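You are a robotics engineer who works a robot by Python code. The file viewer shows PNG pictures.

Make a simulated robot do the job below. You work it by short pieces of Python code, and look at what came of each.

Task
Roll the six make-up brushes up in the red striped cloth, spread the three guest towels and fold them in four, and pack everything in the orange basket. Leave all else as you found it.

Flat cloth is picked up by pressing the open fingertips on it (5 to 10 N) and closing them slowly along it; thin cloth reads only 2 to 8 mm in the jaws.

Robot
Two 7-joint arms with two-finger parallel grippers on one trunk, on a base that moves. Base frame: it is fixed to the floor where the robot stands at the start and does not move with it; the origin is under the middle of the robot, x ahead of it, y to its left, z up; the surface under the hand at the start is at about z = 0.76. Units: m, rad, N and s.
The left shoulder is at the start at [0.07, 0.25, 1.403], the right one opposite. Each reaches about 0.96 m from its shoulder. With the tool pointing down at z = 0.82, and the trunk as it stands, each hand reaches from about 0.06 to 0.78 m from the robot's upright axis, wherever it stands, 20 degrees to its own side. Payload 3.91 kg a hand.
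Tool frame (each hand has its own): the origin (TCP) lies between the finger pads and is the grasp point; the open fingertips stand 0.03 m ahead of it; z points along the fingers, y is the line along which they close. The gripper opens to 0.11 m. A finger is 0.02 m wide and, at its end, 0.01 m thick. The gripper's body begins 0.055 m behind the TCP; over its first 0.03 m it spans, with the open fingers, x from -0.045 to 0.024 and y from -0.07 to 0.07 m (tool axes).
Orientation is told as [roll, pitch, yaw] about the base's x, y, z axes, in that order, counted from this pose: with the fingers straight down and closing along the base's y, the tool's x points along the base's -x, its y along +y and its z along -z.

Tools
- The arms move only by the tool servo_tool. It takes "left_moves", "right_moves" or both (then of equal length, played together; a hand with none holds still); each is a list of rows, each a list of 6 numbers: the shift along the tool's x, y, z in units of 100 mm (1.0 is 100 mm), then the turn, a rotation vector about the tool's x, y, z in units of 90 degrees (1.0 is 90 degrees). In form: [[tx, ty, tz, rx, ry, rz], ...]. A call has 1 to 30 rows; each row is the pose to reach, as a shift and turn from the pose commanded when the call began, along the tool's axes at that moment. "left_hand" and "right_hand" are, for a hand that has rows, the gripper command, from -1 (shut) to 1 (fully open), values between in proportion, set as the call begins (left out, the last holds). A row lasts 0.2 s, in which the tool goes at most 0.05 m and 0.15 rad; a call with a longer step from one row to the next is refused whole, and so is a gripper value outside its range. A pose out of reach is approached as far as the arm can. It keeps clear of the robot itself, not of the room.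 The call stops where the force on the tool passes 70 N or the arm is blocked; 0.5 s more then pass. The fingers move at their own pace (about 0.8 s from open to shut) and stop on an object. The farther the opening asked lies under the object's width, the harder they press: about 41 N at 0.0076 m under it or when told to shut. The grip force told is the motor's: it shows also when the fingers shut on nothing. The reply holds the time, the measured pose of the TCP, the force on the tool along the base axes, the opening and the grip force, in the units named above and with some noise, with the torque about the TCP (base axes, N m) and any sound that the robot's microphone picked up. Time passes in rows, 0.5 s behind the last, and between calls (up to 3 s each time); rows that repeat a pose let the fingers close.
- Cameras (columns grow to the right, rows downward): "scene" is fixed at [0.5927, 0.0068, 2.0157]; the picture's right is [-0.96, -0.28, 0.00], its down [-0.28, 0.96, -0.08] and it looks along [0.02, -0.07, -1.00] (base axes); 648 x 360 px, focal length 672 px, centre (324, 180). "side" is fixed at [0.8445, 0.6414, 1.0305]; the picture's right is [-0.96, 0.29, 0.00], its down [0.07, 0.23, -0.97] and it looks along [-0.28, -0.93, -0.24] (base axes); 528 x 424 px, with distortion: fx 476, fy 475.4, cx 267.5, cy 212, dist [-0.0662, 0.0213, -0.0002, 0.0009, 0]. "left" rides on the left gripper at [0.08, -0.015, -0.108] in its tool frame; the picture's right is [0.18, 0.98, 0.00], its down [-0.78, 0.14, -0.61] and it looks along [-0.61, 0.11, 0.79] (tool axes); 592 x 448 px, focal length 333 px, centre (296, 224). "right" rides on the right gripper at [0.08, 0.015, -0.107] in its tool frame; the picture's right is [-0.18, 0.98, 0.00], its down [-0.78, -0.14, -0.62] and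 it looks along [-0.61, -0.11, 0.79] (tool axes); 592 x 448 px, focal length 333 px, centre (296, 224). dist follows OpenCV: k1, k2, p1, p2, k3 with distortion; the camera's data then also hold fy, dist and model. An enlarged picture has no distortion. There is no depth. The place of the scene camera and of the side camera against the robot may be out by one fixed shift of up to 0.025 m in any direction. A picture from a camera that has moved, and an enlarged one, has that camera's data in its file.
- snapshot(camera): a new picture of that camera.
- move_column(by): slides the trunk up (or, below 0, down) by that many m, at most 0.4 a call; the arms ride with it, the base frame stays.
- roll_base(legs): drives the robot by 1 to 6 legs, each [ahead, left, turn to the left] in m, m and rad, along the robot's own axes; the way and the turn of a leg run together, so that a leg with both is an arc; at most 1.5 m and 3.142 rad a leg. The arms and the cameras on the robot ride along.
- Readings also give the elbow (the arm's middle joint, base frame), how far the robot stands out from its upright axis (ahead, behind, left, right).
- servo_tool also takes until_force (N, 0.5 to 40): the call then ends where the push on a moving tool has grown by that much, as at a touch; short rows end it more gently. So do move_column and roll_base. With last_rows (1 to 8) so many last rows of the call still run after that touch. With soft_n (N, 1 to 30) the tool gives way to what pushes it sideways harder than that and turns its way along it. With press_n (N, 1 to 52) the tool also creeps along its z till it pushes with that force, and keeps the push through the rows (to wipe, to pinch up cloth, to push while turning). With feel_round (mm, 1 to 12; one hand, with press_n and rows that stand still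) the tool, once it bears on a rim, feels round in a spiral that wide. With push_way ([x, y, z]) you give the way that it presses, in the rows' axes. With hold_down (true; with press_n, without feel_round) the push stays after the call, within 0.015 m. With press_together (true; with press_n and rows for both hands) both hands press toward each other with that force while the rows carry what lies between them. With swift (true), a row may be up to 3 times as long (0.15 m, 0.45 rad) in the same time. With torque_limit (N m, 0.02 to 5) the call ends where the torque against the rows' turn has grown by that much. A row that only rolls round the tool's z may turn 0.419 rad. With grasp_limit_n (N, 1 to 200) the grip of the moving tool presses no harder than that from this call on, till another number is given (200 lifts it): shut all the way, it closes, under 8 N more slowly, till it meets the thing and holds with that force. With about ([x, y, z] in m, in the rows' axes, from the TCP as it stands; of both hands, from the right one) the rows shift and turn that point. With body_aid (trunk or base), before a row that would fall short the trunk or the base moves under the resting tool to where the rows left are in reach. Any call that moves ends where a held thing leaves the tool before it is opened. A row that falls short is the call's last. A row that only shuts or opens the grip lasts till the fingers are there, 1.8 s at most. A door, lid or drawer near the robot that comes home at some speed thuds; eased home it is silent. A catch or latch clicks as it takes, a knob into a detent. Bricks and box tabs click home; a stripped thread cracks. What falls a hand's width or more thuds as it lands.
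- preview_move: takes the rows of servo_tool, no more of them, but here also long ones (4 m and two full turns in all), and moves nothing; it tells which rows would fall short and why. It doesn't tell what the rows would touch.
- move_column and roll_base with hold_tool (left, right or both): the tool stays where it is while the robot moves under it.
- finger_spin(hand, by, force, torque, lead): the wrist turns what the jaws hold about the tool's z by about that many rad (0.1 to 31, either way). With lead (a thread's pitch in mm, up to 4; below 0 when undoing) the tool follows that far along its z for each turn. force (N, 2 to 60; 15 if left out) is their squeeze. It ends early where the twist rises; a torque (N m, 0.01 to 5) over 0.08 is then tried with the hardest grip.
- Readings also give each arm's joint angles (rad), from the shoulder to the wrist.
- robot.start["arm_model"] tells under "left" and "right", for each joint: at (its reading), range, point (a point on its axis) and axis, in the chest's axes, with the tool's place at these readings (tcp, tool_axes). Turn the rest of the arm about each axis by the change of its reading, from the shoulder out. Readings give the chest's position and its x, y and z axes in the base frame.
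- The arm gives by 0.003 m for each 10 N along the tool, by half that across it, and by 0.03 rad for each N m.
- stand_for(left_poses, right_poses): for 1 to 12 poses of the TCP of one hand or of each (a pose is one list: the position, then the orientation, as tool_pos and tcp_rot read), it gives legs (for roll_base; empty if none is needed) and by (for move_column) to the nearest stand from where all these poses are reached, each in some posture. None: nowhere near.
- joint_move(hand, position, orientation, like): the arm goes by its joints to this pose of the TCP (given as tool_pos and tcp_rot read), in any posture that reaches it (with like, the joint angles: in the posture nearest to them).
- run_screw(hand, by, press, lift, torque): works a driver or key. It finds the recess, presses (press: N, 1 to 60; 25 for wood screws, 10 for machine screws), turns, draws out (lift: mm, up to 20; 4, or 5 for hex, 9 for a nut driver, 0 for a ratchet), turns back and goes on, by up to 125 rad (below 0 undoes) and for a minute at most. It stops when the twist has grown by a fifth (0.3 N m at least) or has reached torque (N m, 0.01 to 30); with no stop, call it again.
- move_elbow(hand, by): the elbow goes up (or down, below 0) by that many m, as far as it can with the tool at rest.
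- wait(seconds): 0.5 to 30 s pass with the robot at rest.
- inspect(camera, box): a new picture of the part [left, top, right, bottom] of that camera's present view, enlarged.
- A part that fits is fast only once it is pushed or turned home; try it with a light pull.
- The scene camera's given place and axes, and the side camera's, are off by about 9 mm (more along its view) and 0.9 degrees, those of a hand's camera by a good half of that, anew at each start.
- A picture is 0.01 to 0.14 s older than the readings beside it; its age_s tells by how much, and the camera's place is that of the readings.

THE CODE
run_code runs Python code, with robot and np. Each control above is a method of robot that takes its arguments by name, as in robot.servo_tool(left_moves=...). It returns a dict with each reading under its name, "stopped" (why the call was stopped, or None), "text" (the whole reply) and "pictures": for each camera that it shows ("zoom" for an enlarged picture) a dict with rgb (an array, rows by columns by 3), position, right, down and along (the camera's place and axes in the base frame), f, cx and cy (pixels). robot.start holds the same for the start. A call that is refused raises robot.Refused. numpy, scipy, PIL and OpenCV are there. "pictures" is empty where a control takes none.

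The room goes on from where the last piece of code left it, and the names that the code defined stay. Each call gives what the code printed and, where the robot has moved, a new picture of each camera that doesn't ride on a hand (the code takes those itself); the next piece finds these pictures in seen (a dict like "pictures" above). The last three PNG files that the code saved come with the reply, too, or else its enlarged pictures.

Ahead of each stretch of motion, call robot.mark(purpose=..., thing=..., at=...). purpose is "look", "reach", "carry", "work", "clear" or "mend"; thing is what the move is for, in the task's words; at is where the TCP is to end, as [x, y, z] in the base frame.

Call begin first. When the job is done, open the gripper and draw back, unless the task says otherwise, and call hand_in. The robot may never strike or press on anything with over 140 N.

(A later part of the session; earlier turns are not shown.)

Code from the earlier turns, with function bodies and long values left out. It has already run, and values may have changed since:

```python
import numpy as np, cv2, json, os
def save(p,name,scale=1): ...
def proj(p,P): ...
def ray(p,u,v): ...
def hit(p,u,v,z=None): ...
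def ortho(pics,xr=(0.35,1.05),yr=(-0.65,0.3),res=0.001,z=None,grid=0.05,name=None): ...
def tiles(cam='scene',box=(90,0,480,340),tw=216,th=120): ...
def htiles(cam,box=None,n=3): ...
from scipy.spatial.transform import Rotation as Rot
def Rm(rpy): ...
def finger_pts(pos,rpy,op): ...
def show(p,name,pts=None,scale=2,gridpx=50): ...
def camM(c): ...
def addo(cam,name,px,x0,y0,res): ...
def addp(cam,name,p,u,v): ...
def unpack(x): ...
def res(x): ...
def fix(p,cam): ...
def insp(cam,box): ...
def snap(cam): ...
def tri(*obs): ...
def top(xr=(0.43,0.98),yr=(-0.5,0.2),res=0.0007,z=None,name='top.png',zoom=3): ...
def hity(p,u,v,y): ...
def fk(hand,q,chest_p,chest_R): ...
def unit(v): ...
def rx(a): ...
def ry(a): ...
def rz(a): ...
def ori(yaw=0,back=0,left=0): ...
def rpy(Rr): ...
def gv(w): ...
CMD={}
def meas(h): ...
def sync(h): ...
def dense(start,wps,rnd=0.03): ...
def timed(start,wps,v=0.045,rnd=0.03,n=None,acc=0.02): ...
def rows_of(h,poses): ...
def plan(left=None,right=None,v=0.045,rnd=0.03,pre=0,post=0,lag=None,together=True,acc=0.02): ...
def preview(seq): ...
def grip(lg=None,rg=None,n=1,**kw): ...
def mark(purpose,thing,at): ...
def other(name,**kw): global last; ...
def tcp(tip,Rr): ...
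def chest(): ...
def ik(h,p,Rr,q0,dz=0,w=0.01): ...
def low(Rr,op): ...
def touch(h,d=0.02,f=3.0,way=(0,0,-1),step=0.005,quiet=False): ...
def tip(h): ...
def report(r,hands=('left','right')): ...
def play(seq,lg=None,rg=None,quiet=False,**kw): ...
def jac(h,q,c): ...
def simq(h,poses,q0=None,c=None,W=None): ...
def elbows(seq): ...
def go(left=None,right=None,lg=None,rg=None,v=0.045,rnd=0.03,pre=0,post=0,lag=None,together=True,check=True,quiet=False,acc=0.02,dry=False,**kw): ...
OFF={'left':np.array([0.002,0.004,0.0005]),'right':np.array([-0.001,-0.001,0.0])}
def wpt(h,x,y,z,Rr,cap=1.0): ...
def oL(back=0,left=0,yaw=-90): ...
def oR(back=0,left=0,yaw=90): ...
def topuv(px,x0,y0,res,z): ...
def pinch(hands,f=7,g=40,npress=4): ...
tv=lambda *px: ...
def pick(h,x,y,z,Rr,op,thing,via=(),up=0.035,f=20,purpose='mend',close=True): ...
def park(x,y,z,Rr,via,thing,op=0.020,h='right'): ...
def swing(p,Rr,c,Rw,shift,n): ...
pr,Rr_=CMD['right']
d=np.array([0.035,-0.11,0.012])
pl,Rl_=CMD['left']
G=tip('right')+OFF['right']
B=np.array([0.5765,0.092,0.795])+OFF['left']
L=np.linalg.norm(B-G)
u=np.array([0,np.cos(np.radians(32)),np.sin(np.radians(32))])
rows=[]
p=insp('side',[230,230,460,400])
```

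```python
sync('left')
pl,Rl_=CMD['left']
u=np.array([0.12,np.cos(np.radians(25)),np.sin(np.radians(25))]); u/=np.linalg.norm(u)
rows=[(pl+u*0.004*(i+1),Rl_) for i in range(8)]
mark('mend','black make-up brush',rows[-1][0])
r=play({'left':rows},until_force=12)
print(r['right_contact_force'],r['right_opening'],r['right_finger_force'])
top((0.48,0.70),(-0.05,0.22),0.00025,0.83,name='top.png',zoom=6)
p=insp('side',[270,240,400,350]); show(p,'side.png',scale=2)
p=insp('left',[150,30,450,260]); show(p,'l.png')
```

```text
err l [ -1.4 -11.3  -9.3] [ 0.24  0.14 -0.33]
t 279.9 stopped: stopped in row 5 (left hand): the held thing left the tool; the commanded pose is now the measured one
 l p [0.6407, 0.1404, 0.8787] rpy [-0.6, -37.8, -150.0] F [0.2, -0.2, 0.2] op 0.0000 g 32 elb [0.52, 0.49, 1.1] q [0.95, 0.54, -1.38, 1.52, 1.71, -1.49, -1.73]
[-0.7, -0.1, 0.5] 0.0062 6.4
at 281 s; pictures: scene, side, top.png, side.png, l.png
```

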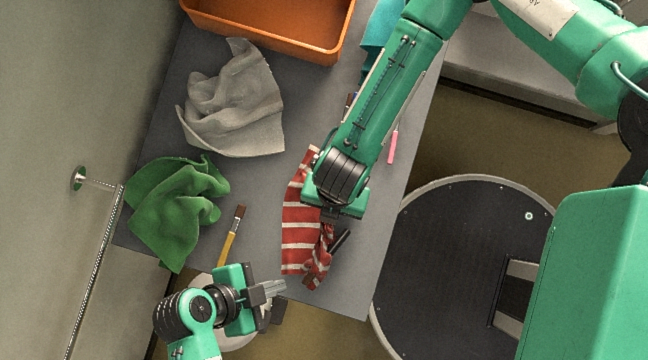

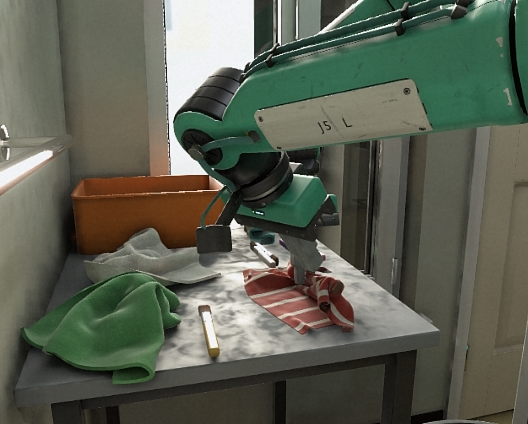

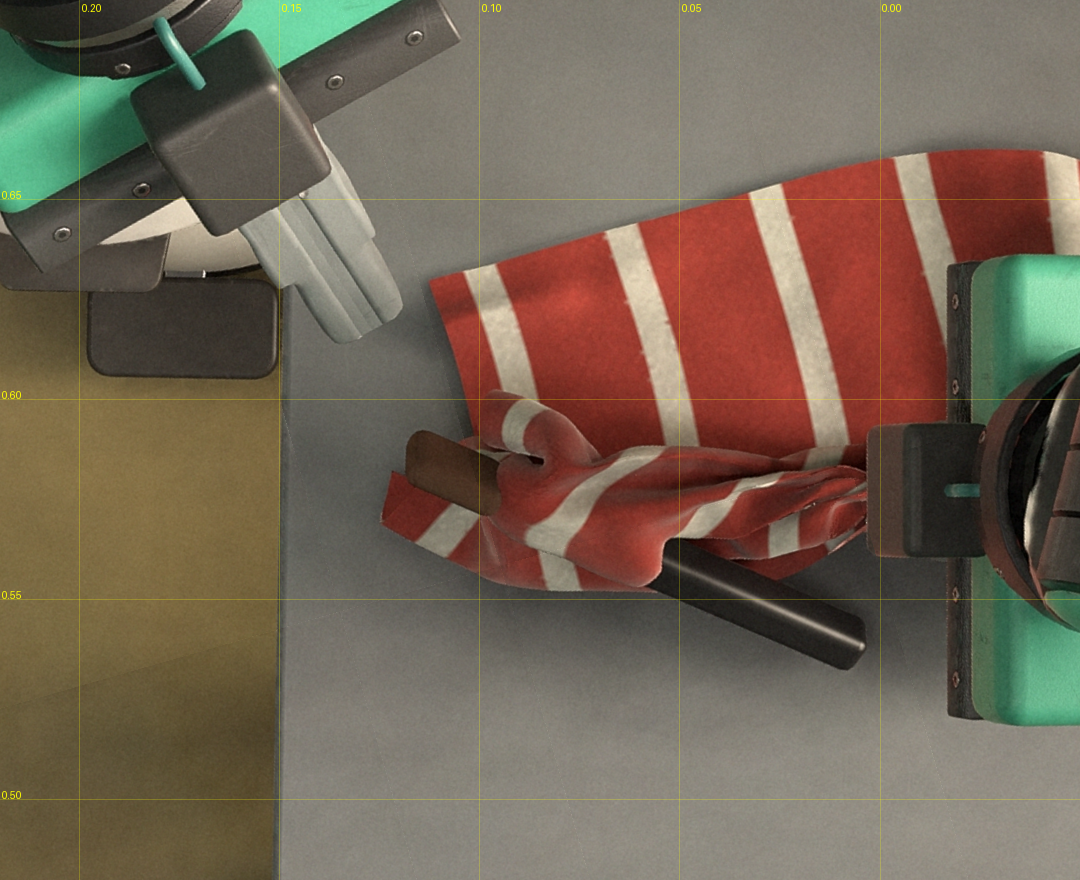

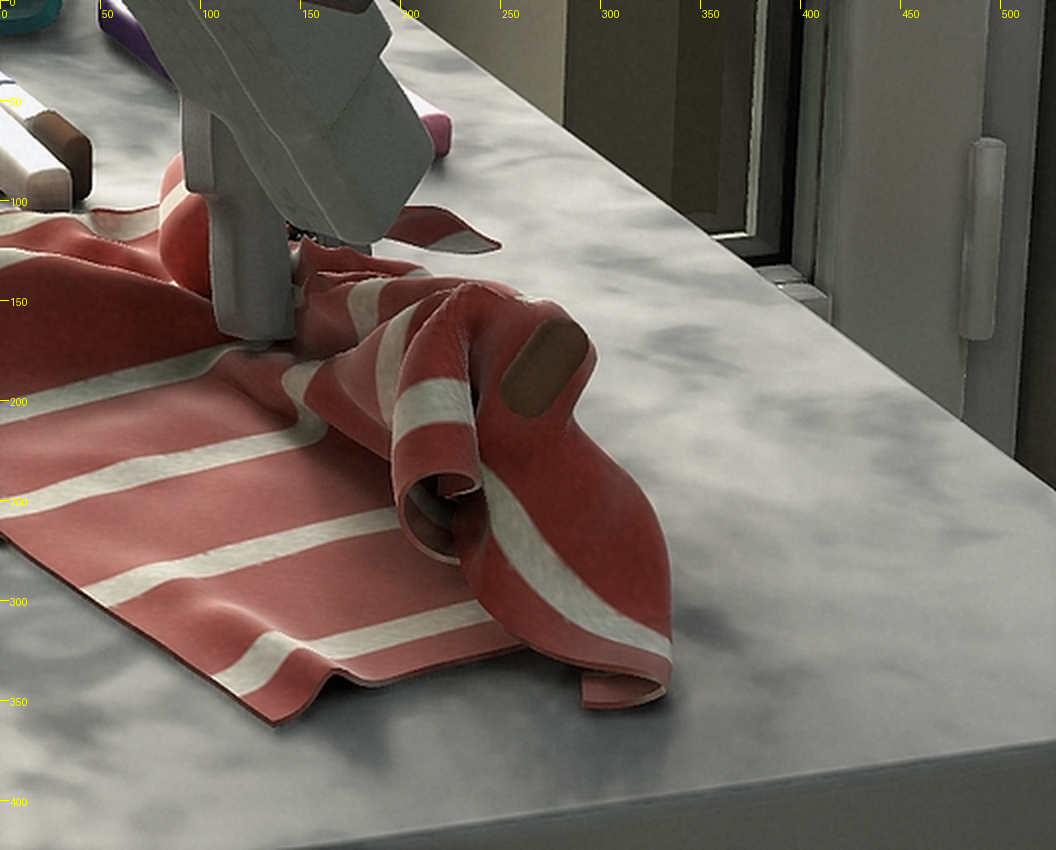

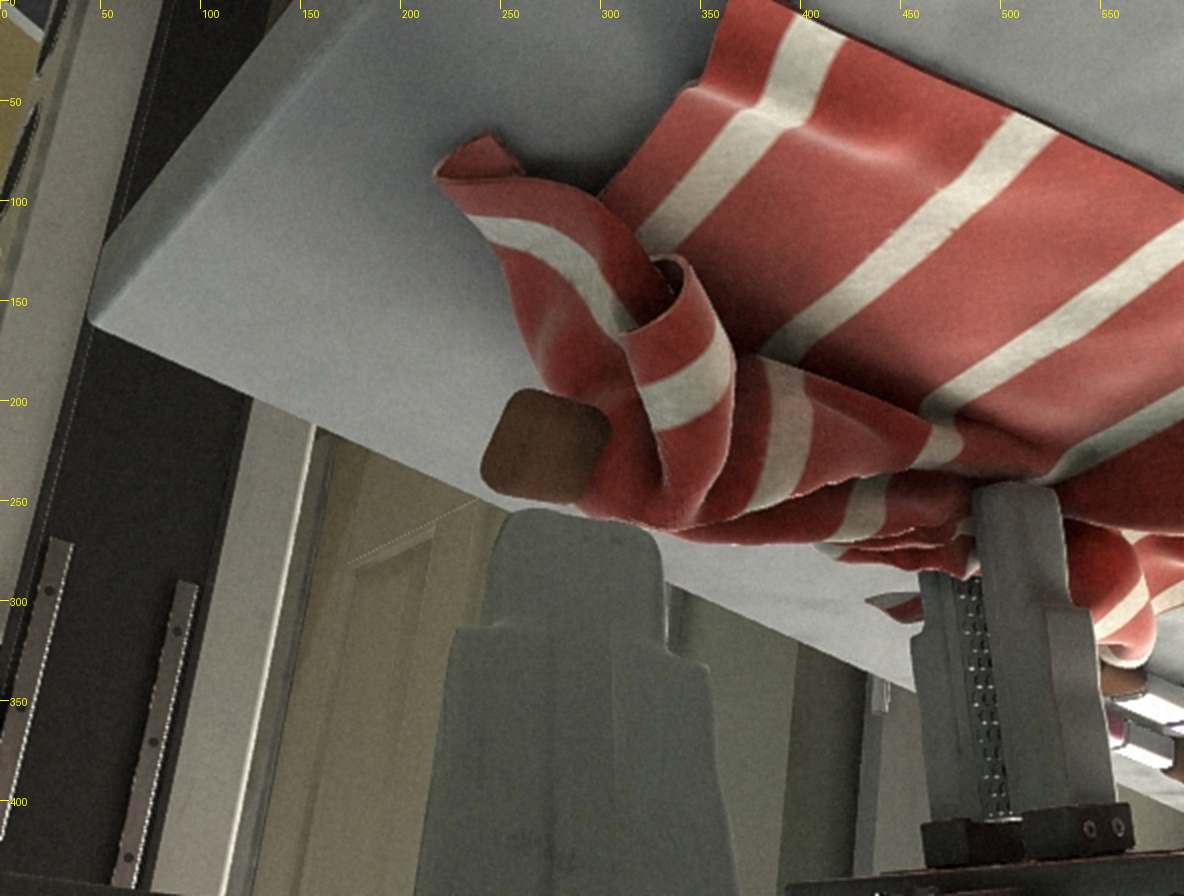

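```python
ps=insp('side',[270,240,400,350]); pl_=insp('left',[150,30,450,260])
T=lambda px:topuv(px,0.70,0.22,0.00025,0.83)
H=tri(T((410,458)),(ps,272,183)); print('head tip',H)
print('head tip l',tri(T((410,458)),(pl_,262,218)))
print('handle end z=.768',hit(*T((852,645)),0.768))
print('head base', [hit(*T((497,487)),z).round(4) for z in (0.80,0.81)])
```

```text
head tip (array([0.5859, 0.1186, 0.8162]), np.float64(0.0004))
head tip l (array([0.586 , 0.1181, 0.8144]), np.float64(0.001))
handle end z=.768 [0.53658064 0.00671439 0.768     ]
head base [array([0.5782, 0.0979, 0.8   ]), array([0.5782, 0.0972, 0.81  ])]
at 281 s; pictures: 770_zoom.png, 771_zoom.png
```

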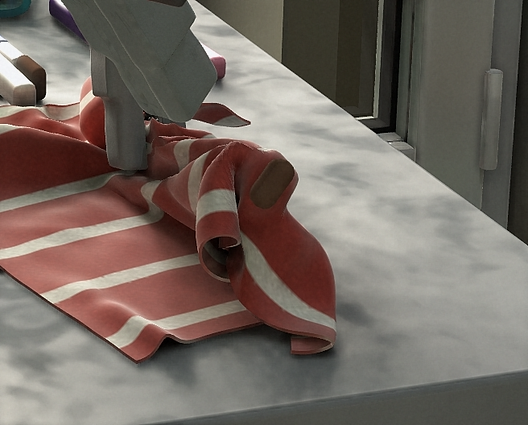

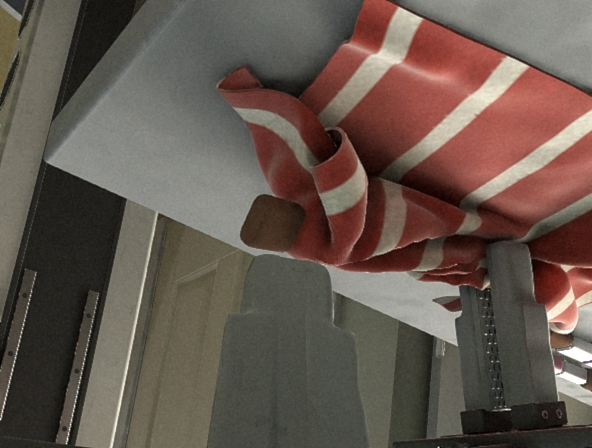

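```python
sync('left')
Ht=np.array([0.586,0.1186,0.8155]); a=Ht-np.array([0.5366,0.0067,0.768]); a/=np.linalg.norm(a)
rt=np.cross(a,[0,0,1.]); rt/=-np.linalg.norm(rt); up=np.cross(a,rt); up*=np.sign(up[2]); print(a,rt,up)
w=np.cos(np.radians(33))*up+np.sin(np.radians(33))*rt
zt=-a; xt=-w; yt=np.cross(zt,xt); Rg=np.column_stack([xt,yt,zt]); print(np.degrees(rpy(Rg)), np.degrees(Rot.from_matrix(Rg@CMD['left'][1].T).magnitude()))
tp=Ht-0.021*a
g=wpt('left',*tp,Rg,0.4)
W=[(g[0]+a*0.04,Rg),g]
go(left=W,rnd=0.01,dry=True)
```

```text
[0.37647212 0.85277795 0.36199243] [-0.9148201  0.4038616 -0.       ] [-0.14619484 -0.33115795  0.93218104]
[  54.51107301  -51.42501673 -174.6836628 ] 43.312765135259255
10 every row is in reach {'left': {'ymin': np.float64(0.491), 'ymax': np.float64(0.538), 'zmin': np.float64(1.017), 'end': array([0.4 , 0.52, 1.02]), 'q': array([ 0.51,  0.63, -1.11,  1.47,  2.08, -1.14, -2.34]), 'margin': array([1.66, 0.95, 1.2 , 0.98, 0.76, 0.54, 0.65])}}
at 281 s; pictures: scene, side
```

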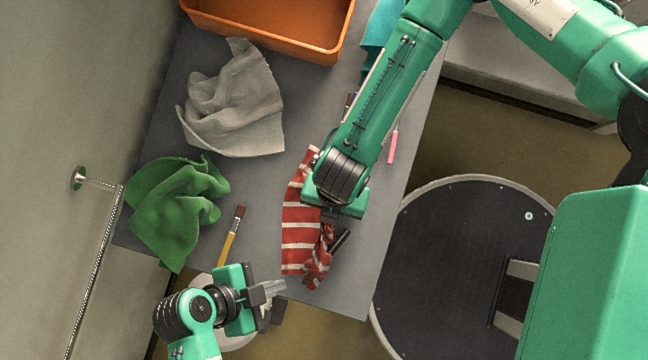

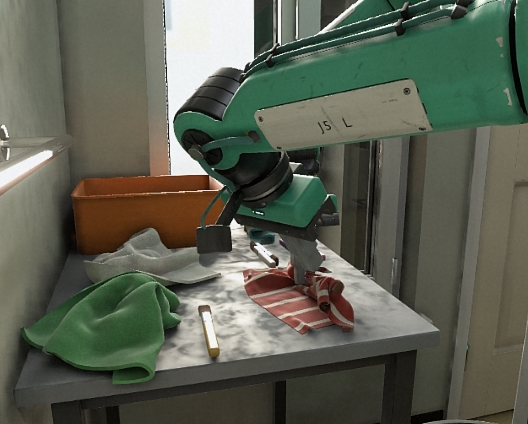

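```python
mark('mend','black make-up brush',g[0])
go(left=W,rnd=0.01,lg=0.022)
p=insp('left',[150,60,450,290]); show(p,'l.png')
top((0.48,0.70),(-0.05,0.22),0.00025,0.81,name='top.png',zoom=6)
```

```text
err l [-0.3 -0.1  0.1] [0.11 0.09 0.01]
t 282.9 stopped: None
 l p [0.5911, 0.1302, 0.8194] rpy [54.3, -51.5, -174.5] F [0.3, -0.7, 0.3] op 0.0221 g 0 elb [0.4, 0.52, 1.02] q [0.5, 0.64, -1.09, 1.48, 2.07, -1.14, -2.33]
at 286 s; pictures: scene, side, l.png, top.png
```

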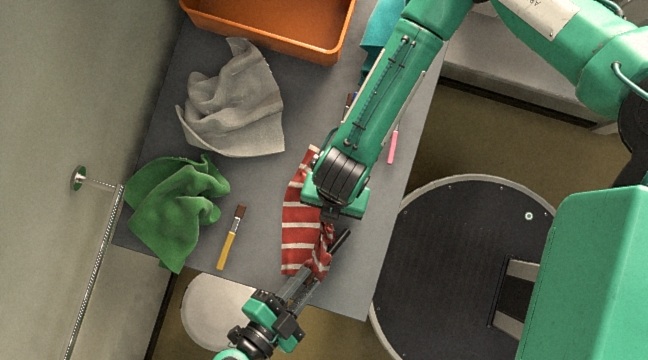

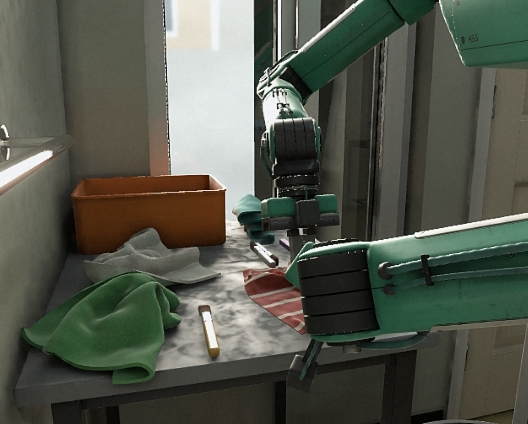

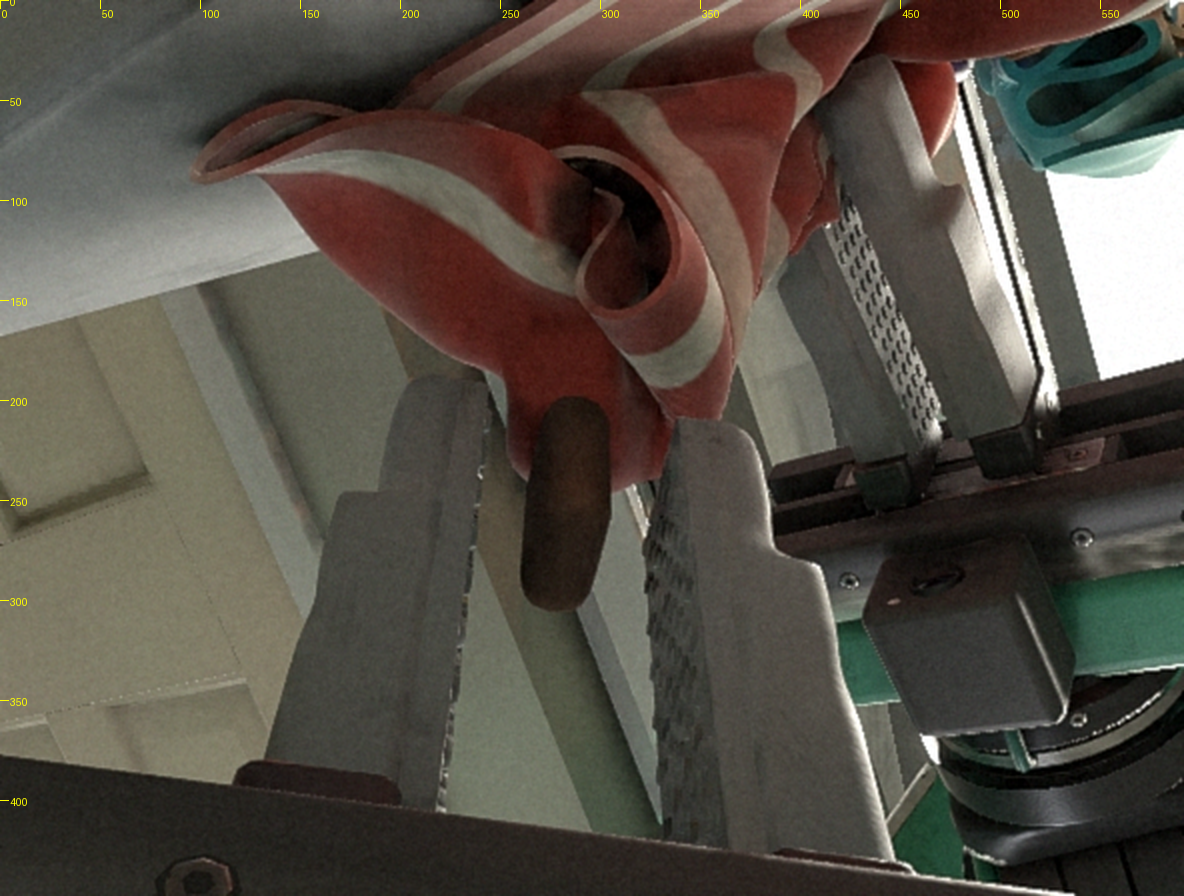

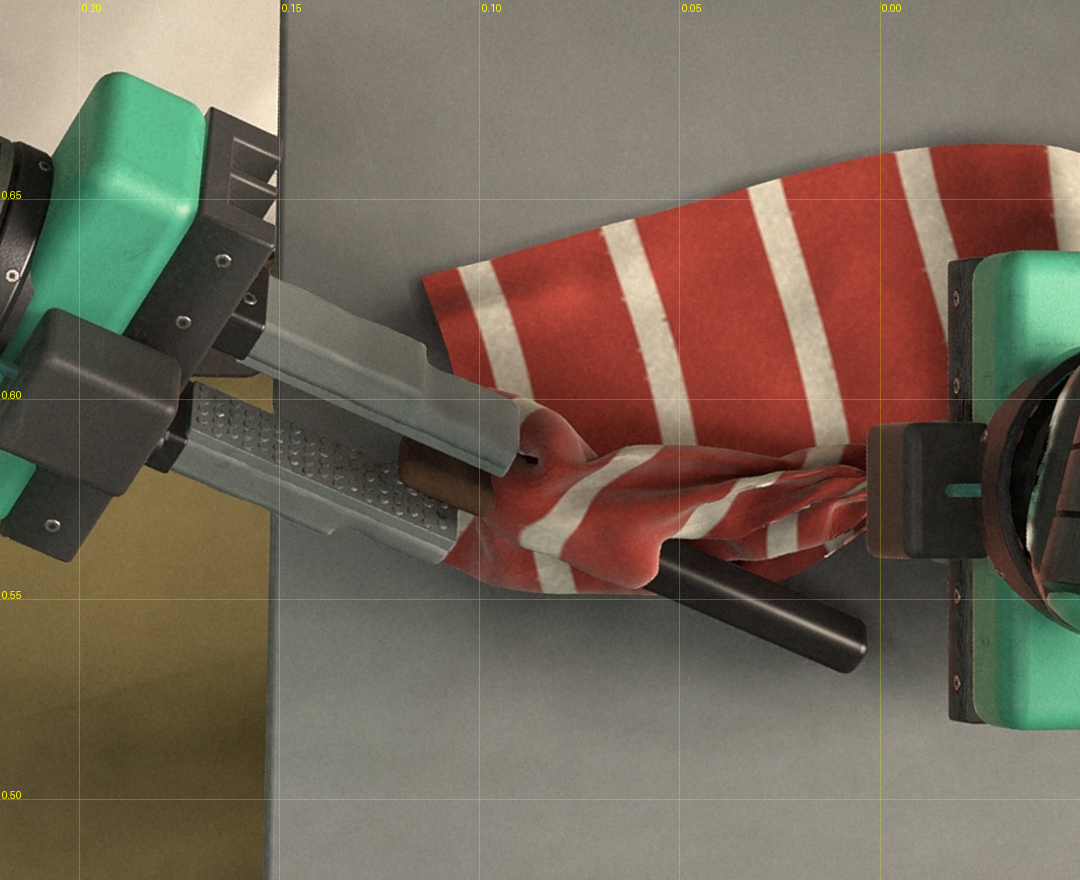

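```python
grip(lg=0,grasp_limit_n=200,n=2)
sync('left'); pl,Rl_=CMD['left']
B=Ht-0.060*a+OFF['left']; G=tip('right')+OFF['left']
u2=np.array([0.05,0.95,0.3]); u2/=np.linalg.norm(u2)
B1=G+0.105*u2
rows=[(pl+(B1-B)*(i+1)/3,Rl_) for i in range(3)]+[(pl+(B1-B)+u2*0.004*(i+1),Rl_) for i in range(11)]
mark('mend','black make-up brush',rows[-1][0])
r=play({'left':rows},until_force=28)
print(r['right_contact_force'],r['right_opening'],r['right_finger_force'],r['left_torque'])
p=insp('left',[150,20,450,250]); show(p,'l.png')
top((0.48,0.70),(-0.05,0.22),0.00025,0.81,name='top.png',zoom=6)
```

```text
err l [ 0.  -0.4  0.4] [0.1  0.21 0.07]
t 286.3 stopped: None
 l p [0.5911, 0.1298, 0.8198] rpy [54.3, -51.6, -174.5] F [0.4, -0.7, 0.4] op 0.0076 g 41 elb [0.4, 0.52, 1.02] q [0.5, 0.64, -1.1, 1.48, 2.07, -1.14, -2.33]
 extra {'left_mean force': [0.31, -0.71, 0.41], 'right_mean force': [-0.58, -0.2, 0.55]}
  err l [-1. -3. -1.] [-0.35 -0.09  0.11]
t 290.2 stopped: None
 l p [0.6111, 0.1848, 0.8406] rpy [54.9, -51.6, -174.8] F [0.0, -8.8, -1.5] op 0.0076 g 41 elb [0.4, 0.55, 1.04] q [0.52, 0.72, -1.05, 1.47, 2.13, -1.23, -2.37]
[-0.1, 7.5, 2.3] 0.0039 40.9 [-0.03, 0.0, 0.01]
at 294 s; pictures: scene, side, l.png, top.png
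```

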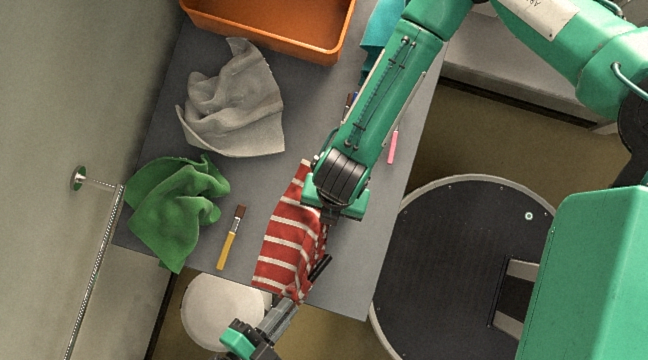

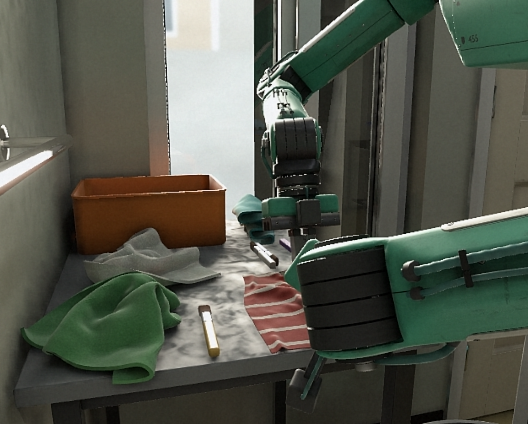

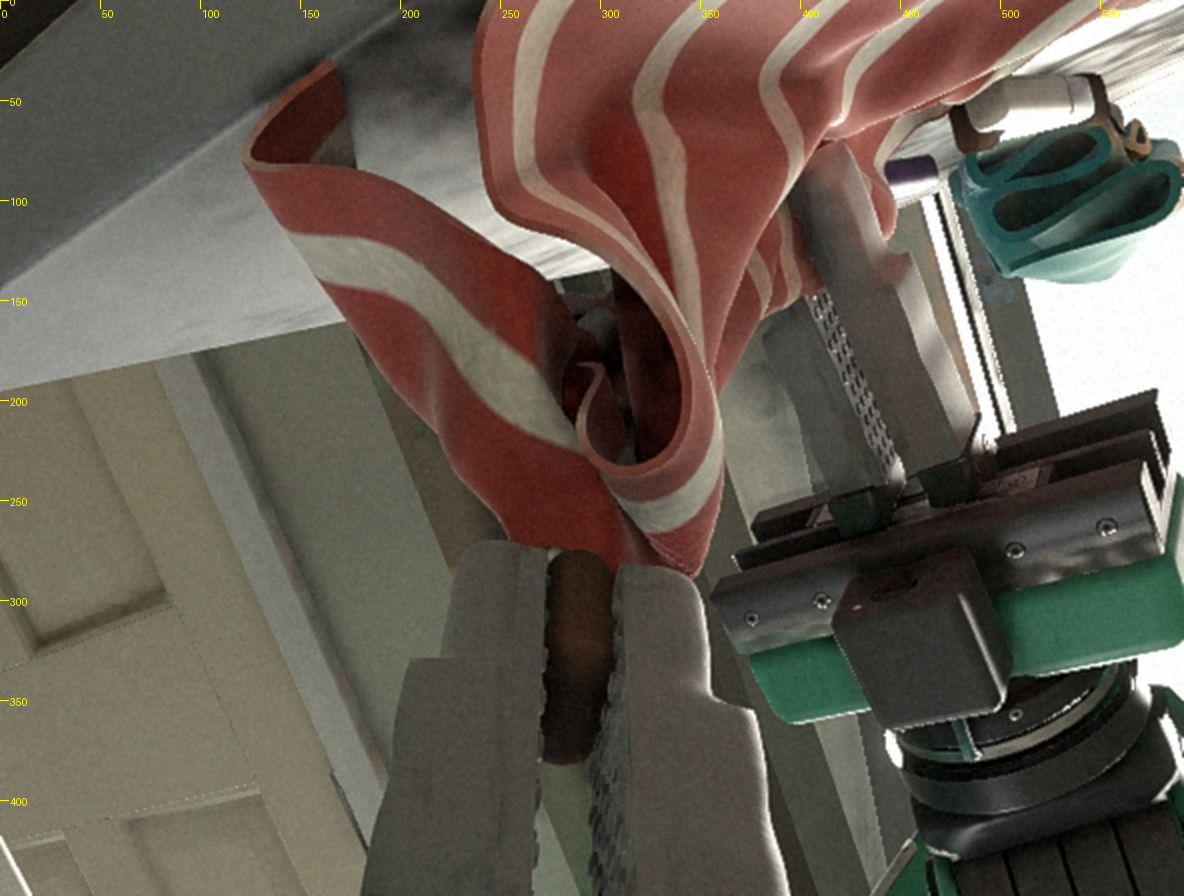

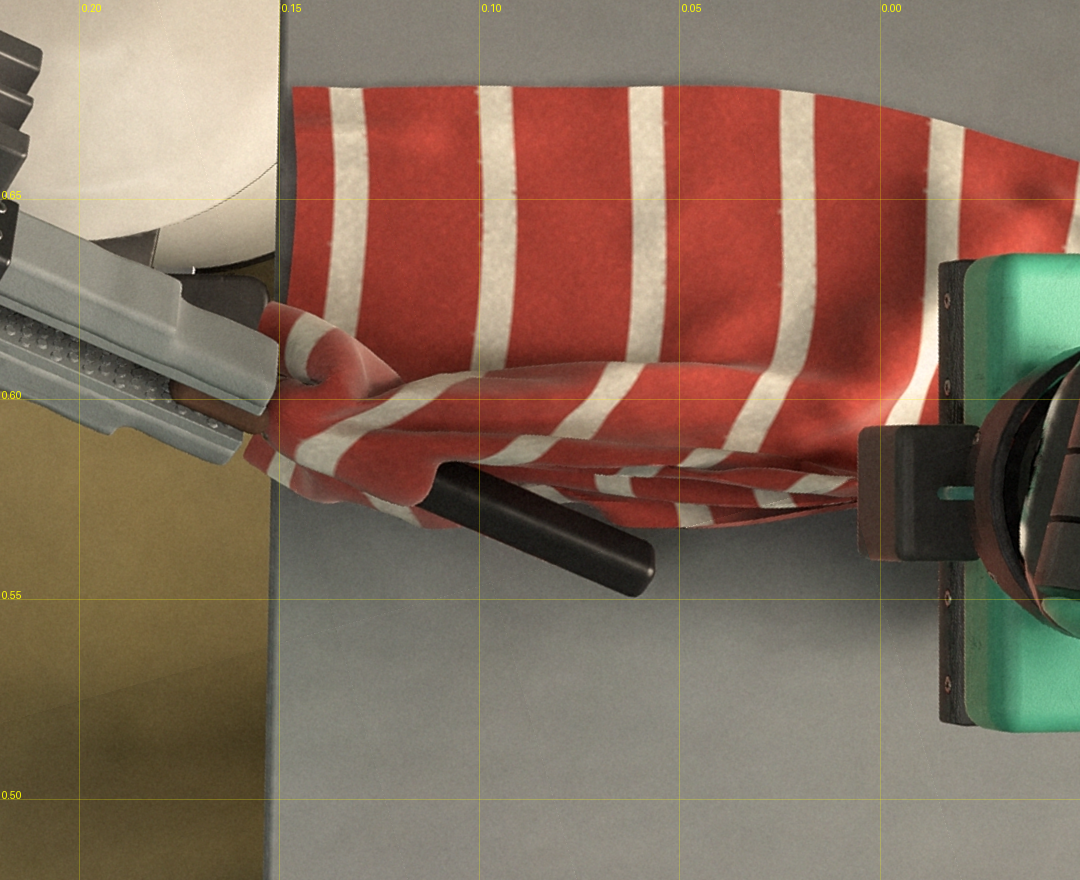

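```python
sync('right'); pr,Rr_=CMD['right']
rows=[(pr+np.array([0,-0.0035,0])*(i+1),Rr_) for i in range(10)]
mark('mend','red striped cloth',rows[-1][0])
r=play({'right':rows},until_force=22)
print(r['left_contact_force'],r['left_opening'],r['left_torque'])
p=insp('left',[150,20,450,250]); show(p,'l.png')
top((0.48,0.70),(-0.05,0.22),0.00025,0.81,name='top.png',zoom=6)
```

```text
err r [ 0.  22.1  4.1] [ 2.12 -0.16  0.12]
t 296.5 stopped: stopped in row 9 (right hand): the force on the tool changed by as much as was asked; the commanded pose now lies on the row's line, as far along as the tool got
 r p [0.5766, -0.0345, 0.8048] rpy [-0.3, -18.4, 90.2] F [-0.3, 8.3, 2.0] op 0.0039 g 41 elb [0.46, -0.44, 1.08] q [0.8, 0.68, -1.54, 1.91, 0.93, -1.05, -0.3]
[-0.2, -9.8, -1.5] 0.0076 [-0.09, 0.01, 0.04]
at 298 s; pictures: scene, side, l.png, top.png
```

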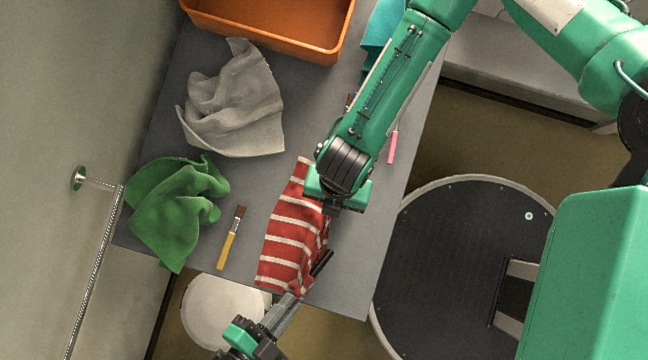

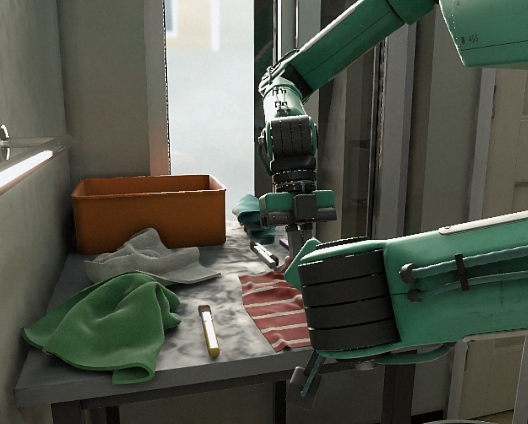

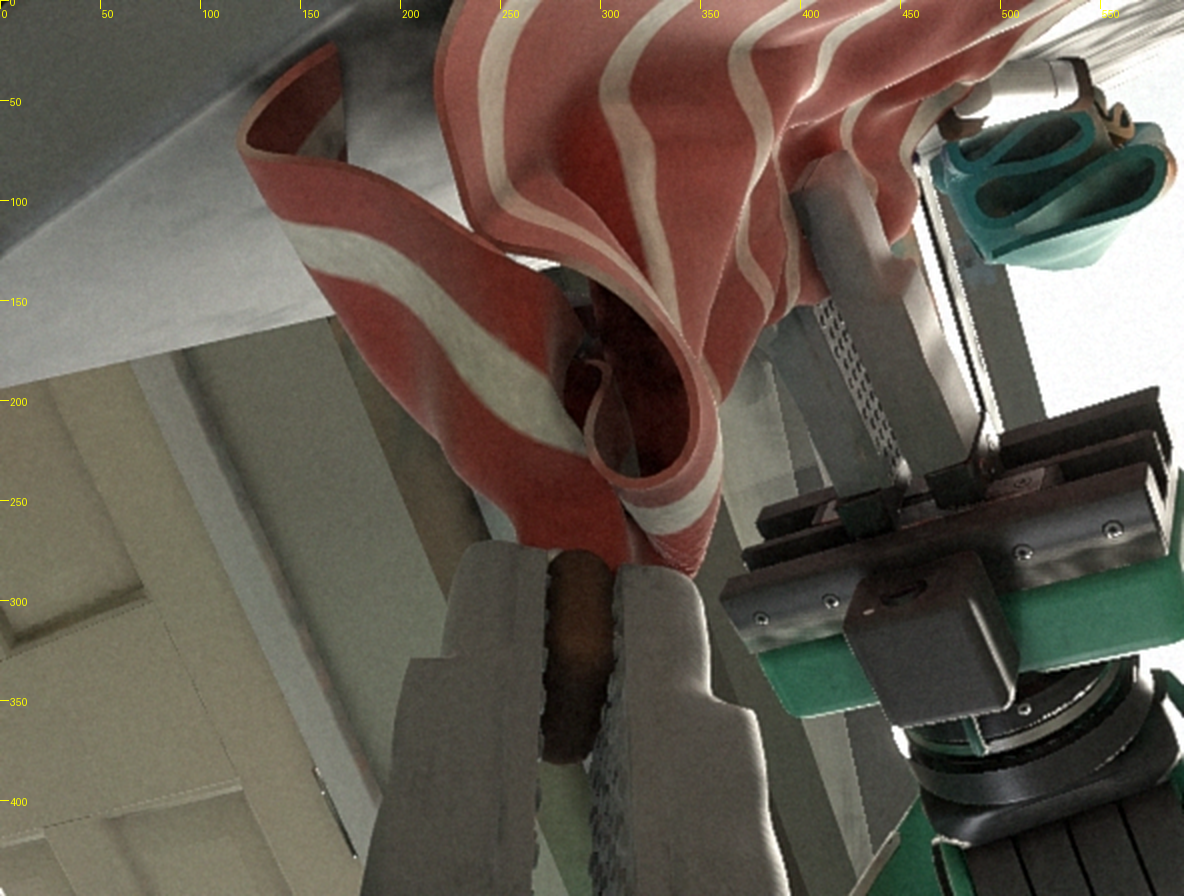

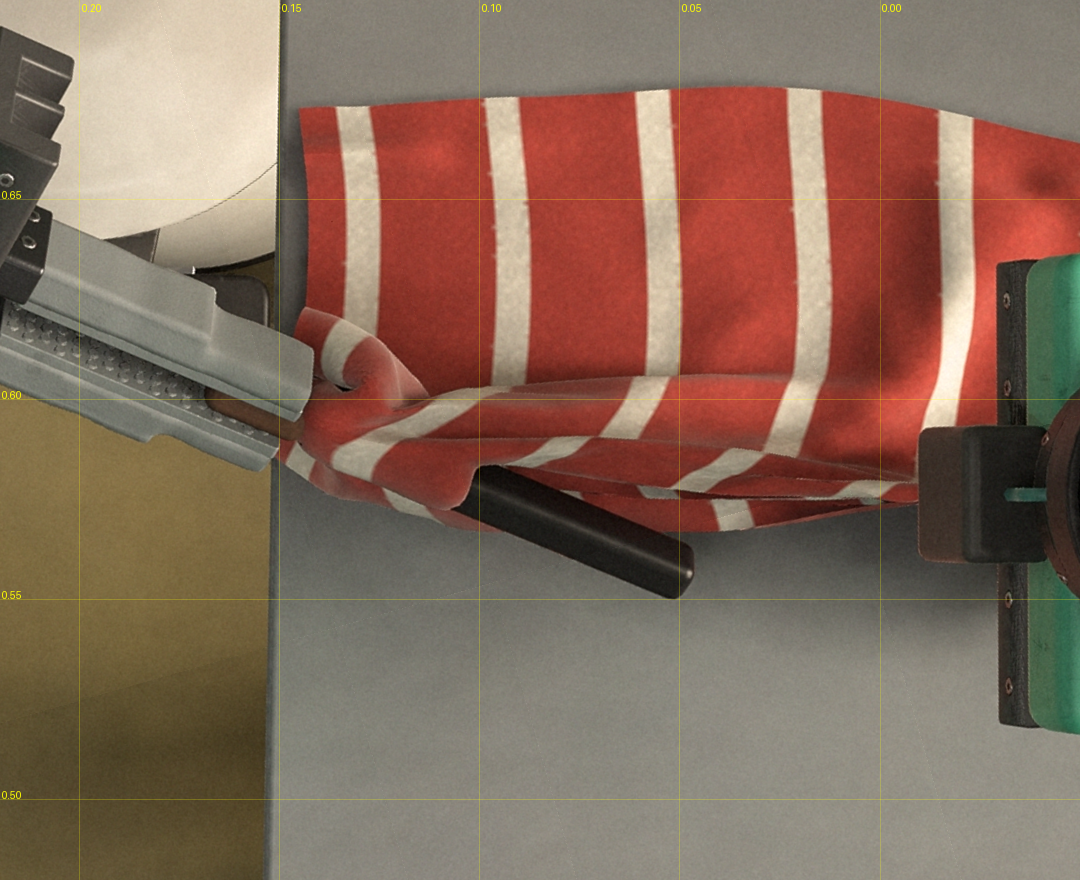

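```python
sync('right'); sync('left')
r0=robot.wait(seconds=0.5); last=r0
print({k:v for k,v in r0.items() if 'left' in k and ('force' in k or 'torque' in k)})
pr,Rr_=CMD['right']
r1=play({'right':[(pr+[0,-0.006,0],Rr_),(pr+[0,-0.011,0],Rr_),(pr+[0,-0.011,0],Rr_),(pr+[0,-0.011,0],Rr_)]})
print({k:v for k,v in r1.items() if 'left' in k and ('force' in k or 'torque' in k)})
dF=np.array(r1['left_contact_force'])-r0['left_contact_force']; dT=np.array(r1['left_torque'])-r0['left_torque']
Rl_=meas('left')[1]; f=Rl_.T@dF; t=Rl_.T@dT; print('tool',f,t)
r_=np.cross(f,t)/f.dot(f)
for z in (0.035,0.05,0.07,0.09): print((r_+f*(z-r_[2])/f[2]).round(4))
```

```text
{'left_contact_force': [-0.2, -9.9, -1.5], 'left_mean force': [-0.19, -9.81, -1.5], 'left_torque': [-0.08, 0.02, 0.06], 'left_finger_force': 40.8}
  err r [-0.4  3.5  1.5] [ 0.52 -0.11  0.19]
t 299.7 stopped: None
 r p [0.5762, -0.042, 0.8063] rpy [-0.4, -18.9, 90.4] F [0.2, 17.5, 2.9] op 0.0039 g 41 elb [0.46, -0.44, 1.08] q [0.79, 0.7, -1.53, 1.92, 0.94, -1.03, -0.32]
 extra {'left_mean force': [-0.52, -18.53, -2.57], 'right_mean force': [0.09, 17.34, 3.02]}
{'left_contact_force': [-0.5, -18.6, -2.4], 'left_mean force': [-0.52, -18.53, -2.57], 'left_torque': [-0.28, 0.01, 0.25], 'left_finger_force': 41.3}
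tool [0.11991067 3.60440001 7.97395272] [-0.27315429 -0.03587429  0.0173138 ]
[ 0.0049 -0.0184  0.035 ]
[ 0.0051 -0.0117  0.05  ]
[ 0.0054 -0.0026  0.07  ]
[0.0057 0.0064 0.09  ]
at 300 s; pictures: scene, side
```

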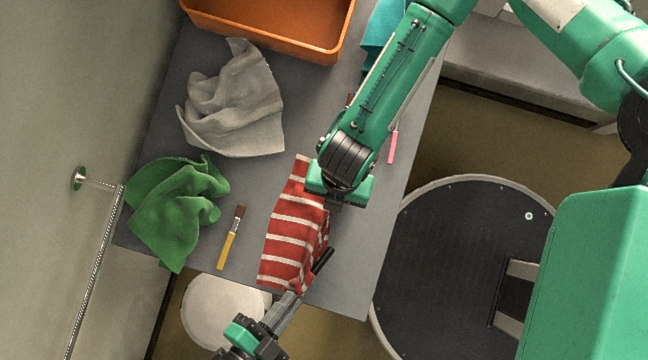

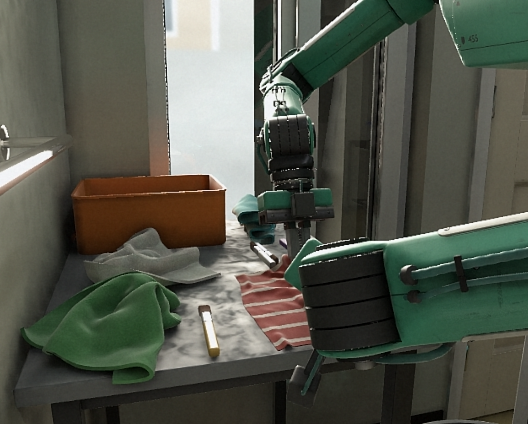

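```python
sync('left'); pl,Rl_=CMD['left']
pl=pl+np.array([0,0.003,0.0005])
B=pl+0.069*Rl_[:,2]; G=tip('right')+OFF['right']
v0=B-G; L=np.linalg.norm(v0); print(B,G,L,np.degrees(np.arctan2(v0[2],v0[1])))
rows=[]
for i in range(12):
    t=(i+1)/12; Bi=G+rx(34*t)@v0; Ri=Rl_@Rot.from_rotvec([0,-np.radians(16*t),0]).as_matrix()
    rows.append((Bi-0.069*Ri[:,2],Ri))
print(Ri.T@(G-Bi)/L, Bi+0.072*Ri[:,2], preview({'left':rows}), elbows({'left':rows}))
```

```text
[0.58339124 0.11532008 0.8166058 ] [ 0.57533997 -0.03327769  0.77791943] 0.15376200442814908 14.592617744050482
[ 0.73782632 -0.10101091  0.66738978] [0.54605053 0.00720322 0.88540438] every row is in reach {'left': {'ymin': np.float64(0.5), 'ymax': np.float64(0.542), 'zmin': np.float64(1.019), 'end': array([0.43, 0.5 , 1.02]), 'q': array([ 0.58,  0.57, -1.03,  1.38,  2.3 , -1.42, -2.34]), 'margin': array([1.67, 0.97, 1.53, 1.06, 0.56, 0.59, 0.63])}}
at 300 s; pictures: scene, side
```

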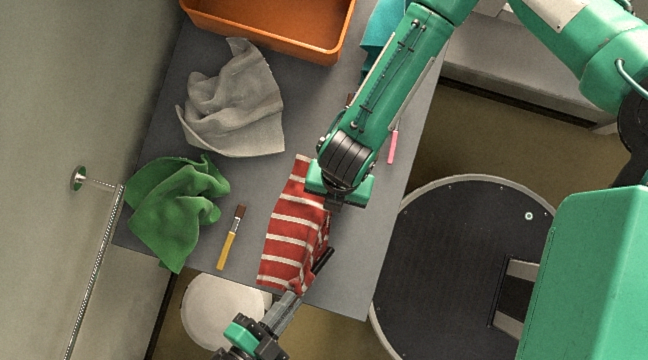

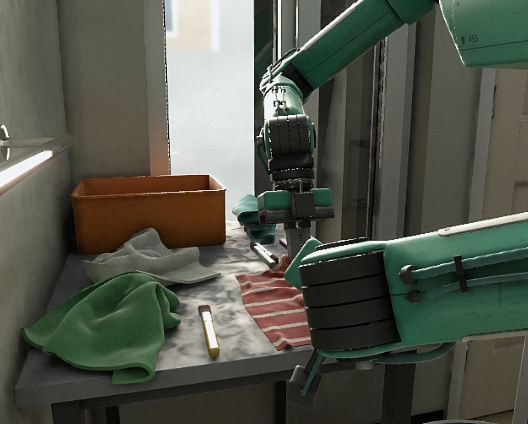

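```python
mark('mend','black make-up brush',rows[10][0])
r=play({'left':rows[:11]+[rows[10]]*2})
f=meas('left')[1].T@np.array(r['left_contact_force']); print('tool f',f,r['left_torque'],r['right_opening'])
p=insp('left',[130,20,470,280]); show(p,'l.png')
top((0.48,0.70),(-0.05,0.22),0.00025,0.87,name='top.png',zoom=6)
```

```text
err l [-0.5  3.7 -3.6] [ 1.84 -0.41 -0.03]
t 302.9 stopped: None
 l p [0.6179, 0.1364, 0.893] rpy [72.8, -57.8, 163.8] F [0.0, -10.7, -9.8] op 0.0076 g 41 elb [0.42, 0.51, 1.02] q [0.58, 0.6, -1.03, 1.42, 2.27, -1.39, -2.33]
 extra {'left_mean force': [-0.1, -10.95, -10.06], 'right_mean force': [-0.32, 9.73, 10.76]}
tool f [ 9.88315125  0.45940814 10.61330606] [0.57, -0.31, 0.16] 0.0039
at 307 s; pictures: scene, side, l.png, top.png
```

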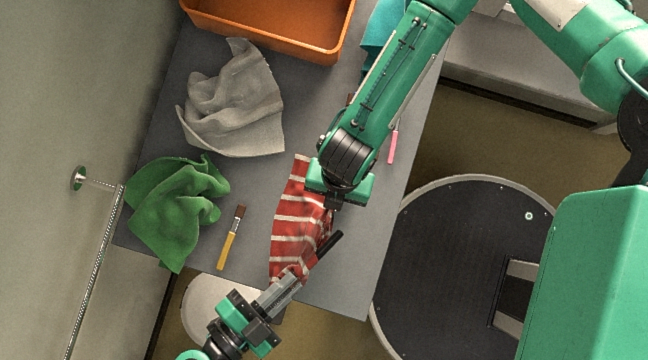

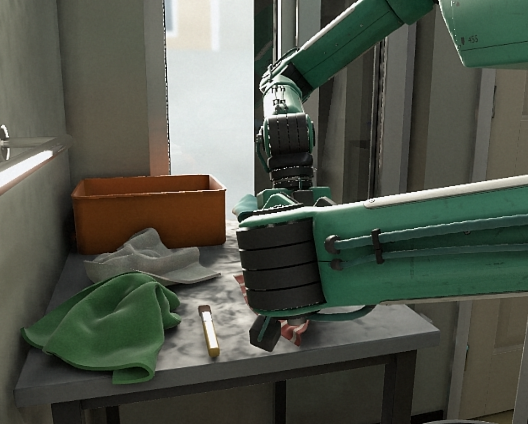

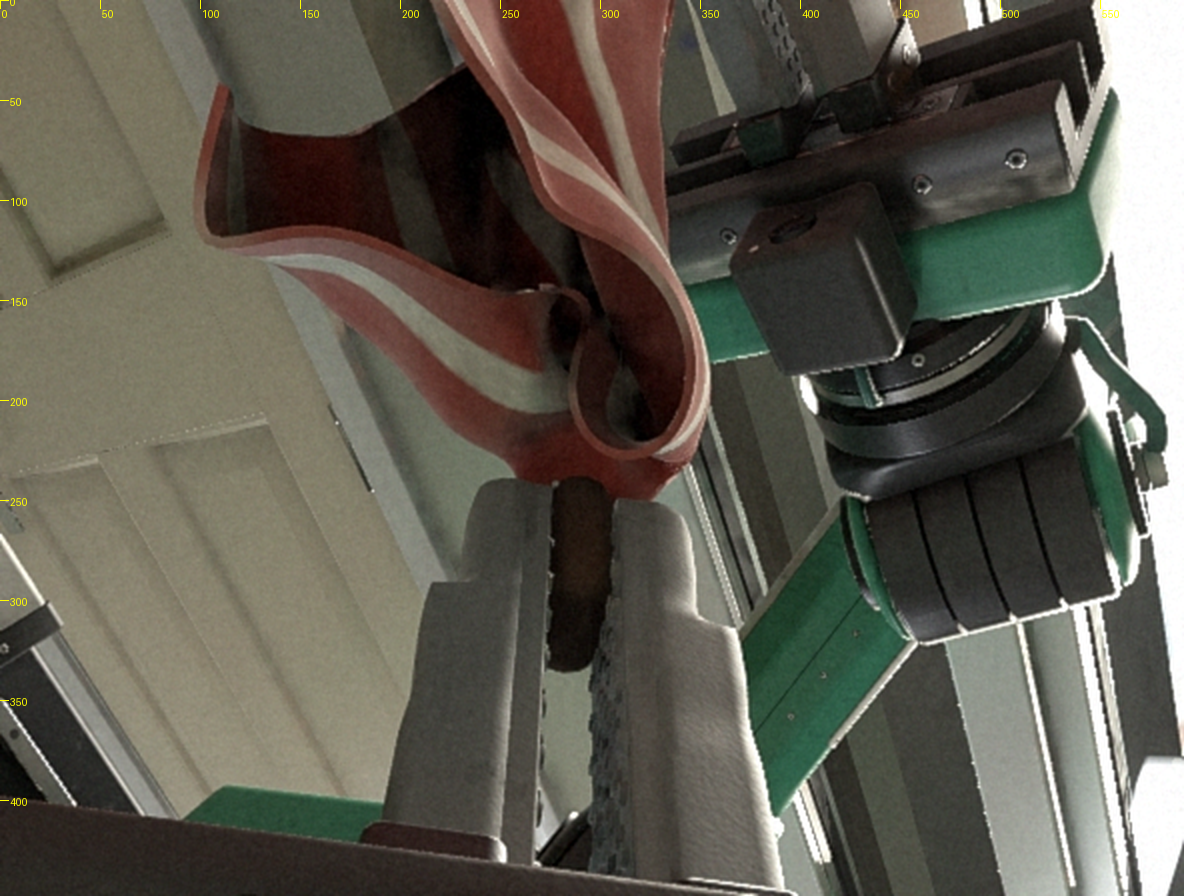

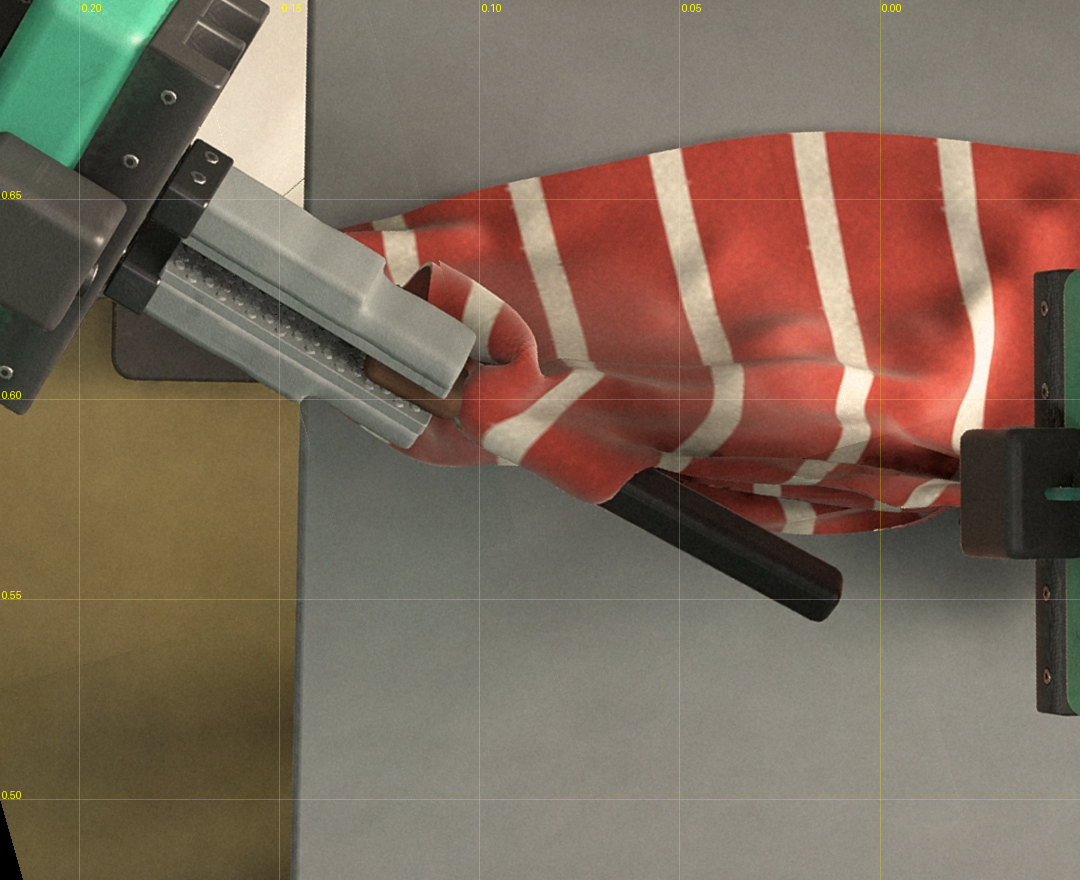

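```python
sync('left'); sync('right')
pl,Rl_=CMD['left']; pr,Rr_=CMD['right']
Bt=np.array([0.552,0.072,0.796])+OFF['left']
gl=(Bt-0.069*Rg[:,2],Rg,0.4)
gr=wpt('right',0.652,-0.010,0.776,oR(0,-18,100))
print('handle end',Bt-OFF['left']+0.072*Rg[:,2])
mark('mend','black make-up brush',gl[0])
go(left=[(pl+[-0.005,-0.004,-0.03],Rl_),gl],right=[gr],v=0.03,rnd=0.02)
grip(lg=0.024)
top((0.48,0.74),(-0.07,0.22),0.00025,0.78,name='top.png',zoom=6)
p=snap('left'); show(p,'l.png')
```

```text
handle end [0.52489401 0.01059999 0.76993655]
  err l [2.1 1.7 4.9] [-1.25  0.16  0.05]
  err r [-1.7 -3.3 -5.8] [-0.9   0.41 -0.06]
t 309.0 stopped: None
 l p [0.5821, 0.1365, 0.8264] rpy [56.5, -51.7, -176.2] F [3.9, -2.7, 1.9] op 0.0076 g 41 elb [0.39, 0.53, 1.02] q [0.48, 0.66, -1.08, 1.52, 2.09, -1.14, -2.34]
 r p [0.6493, -0.0236, 0.7987] rpy [-2.6, -16.9, 100.3] F [-4.4, 2.1, 0.9] op 0.0042 g 41 elb [0.5, -0.4, 1.09] q [0.89, 0.58, -1.53, 1.7, 1.08, -1.04, -0.61]
  err l [1.6 1.8 4.9] [-1.39  0.15  0.12]
t 310.2 stopped: None
 l p [0.5816, 0.1366, 0.8264] rpy [56.7, -51.7, -176.3] F [0.6, -0.5, 0.5] op 0.0235 g 0 elb [0.39, 0.53, 1.02] q [0.48, 0.66, -1.08, 1.52, 2.09, -1.14, -2.34]
 extra {'left_mean force': [1.44, -1.24, 0.35], 'right_mean force': [-1.92, 0.38, 0.59]}
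at 312 s; pictures: scene, side, top.png, l.png
```

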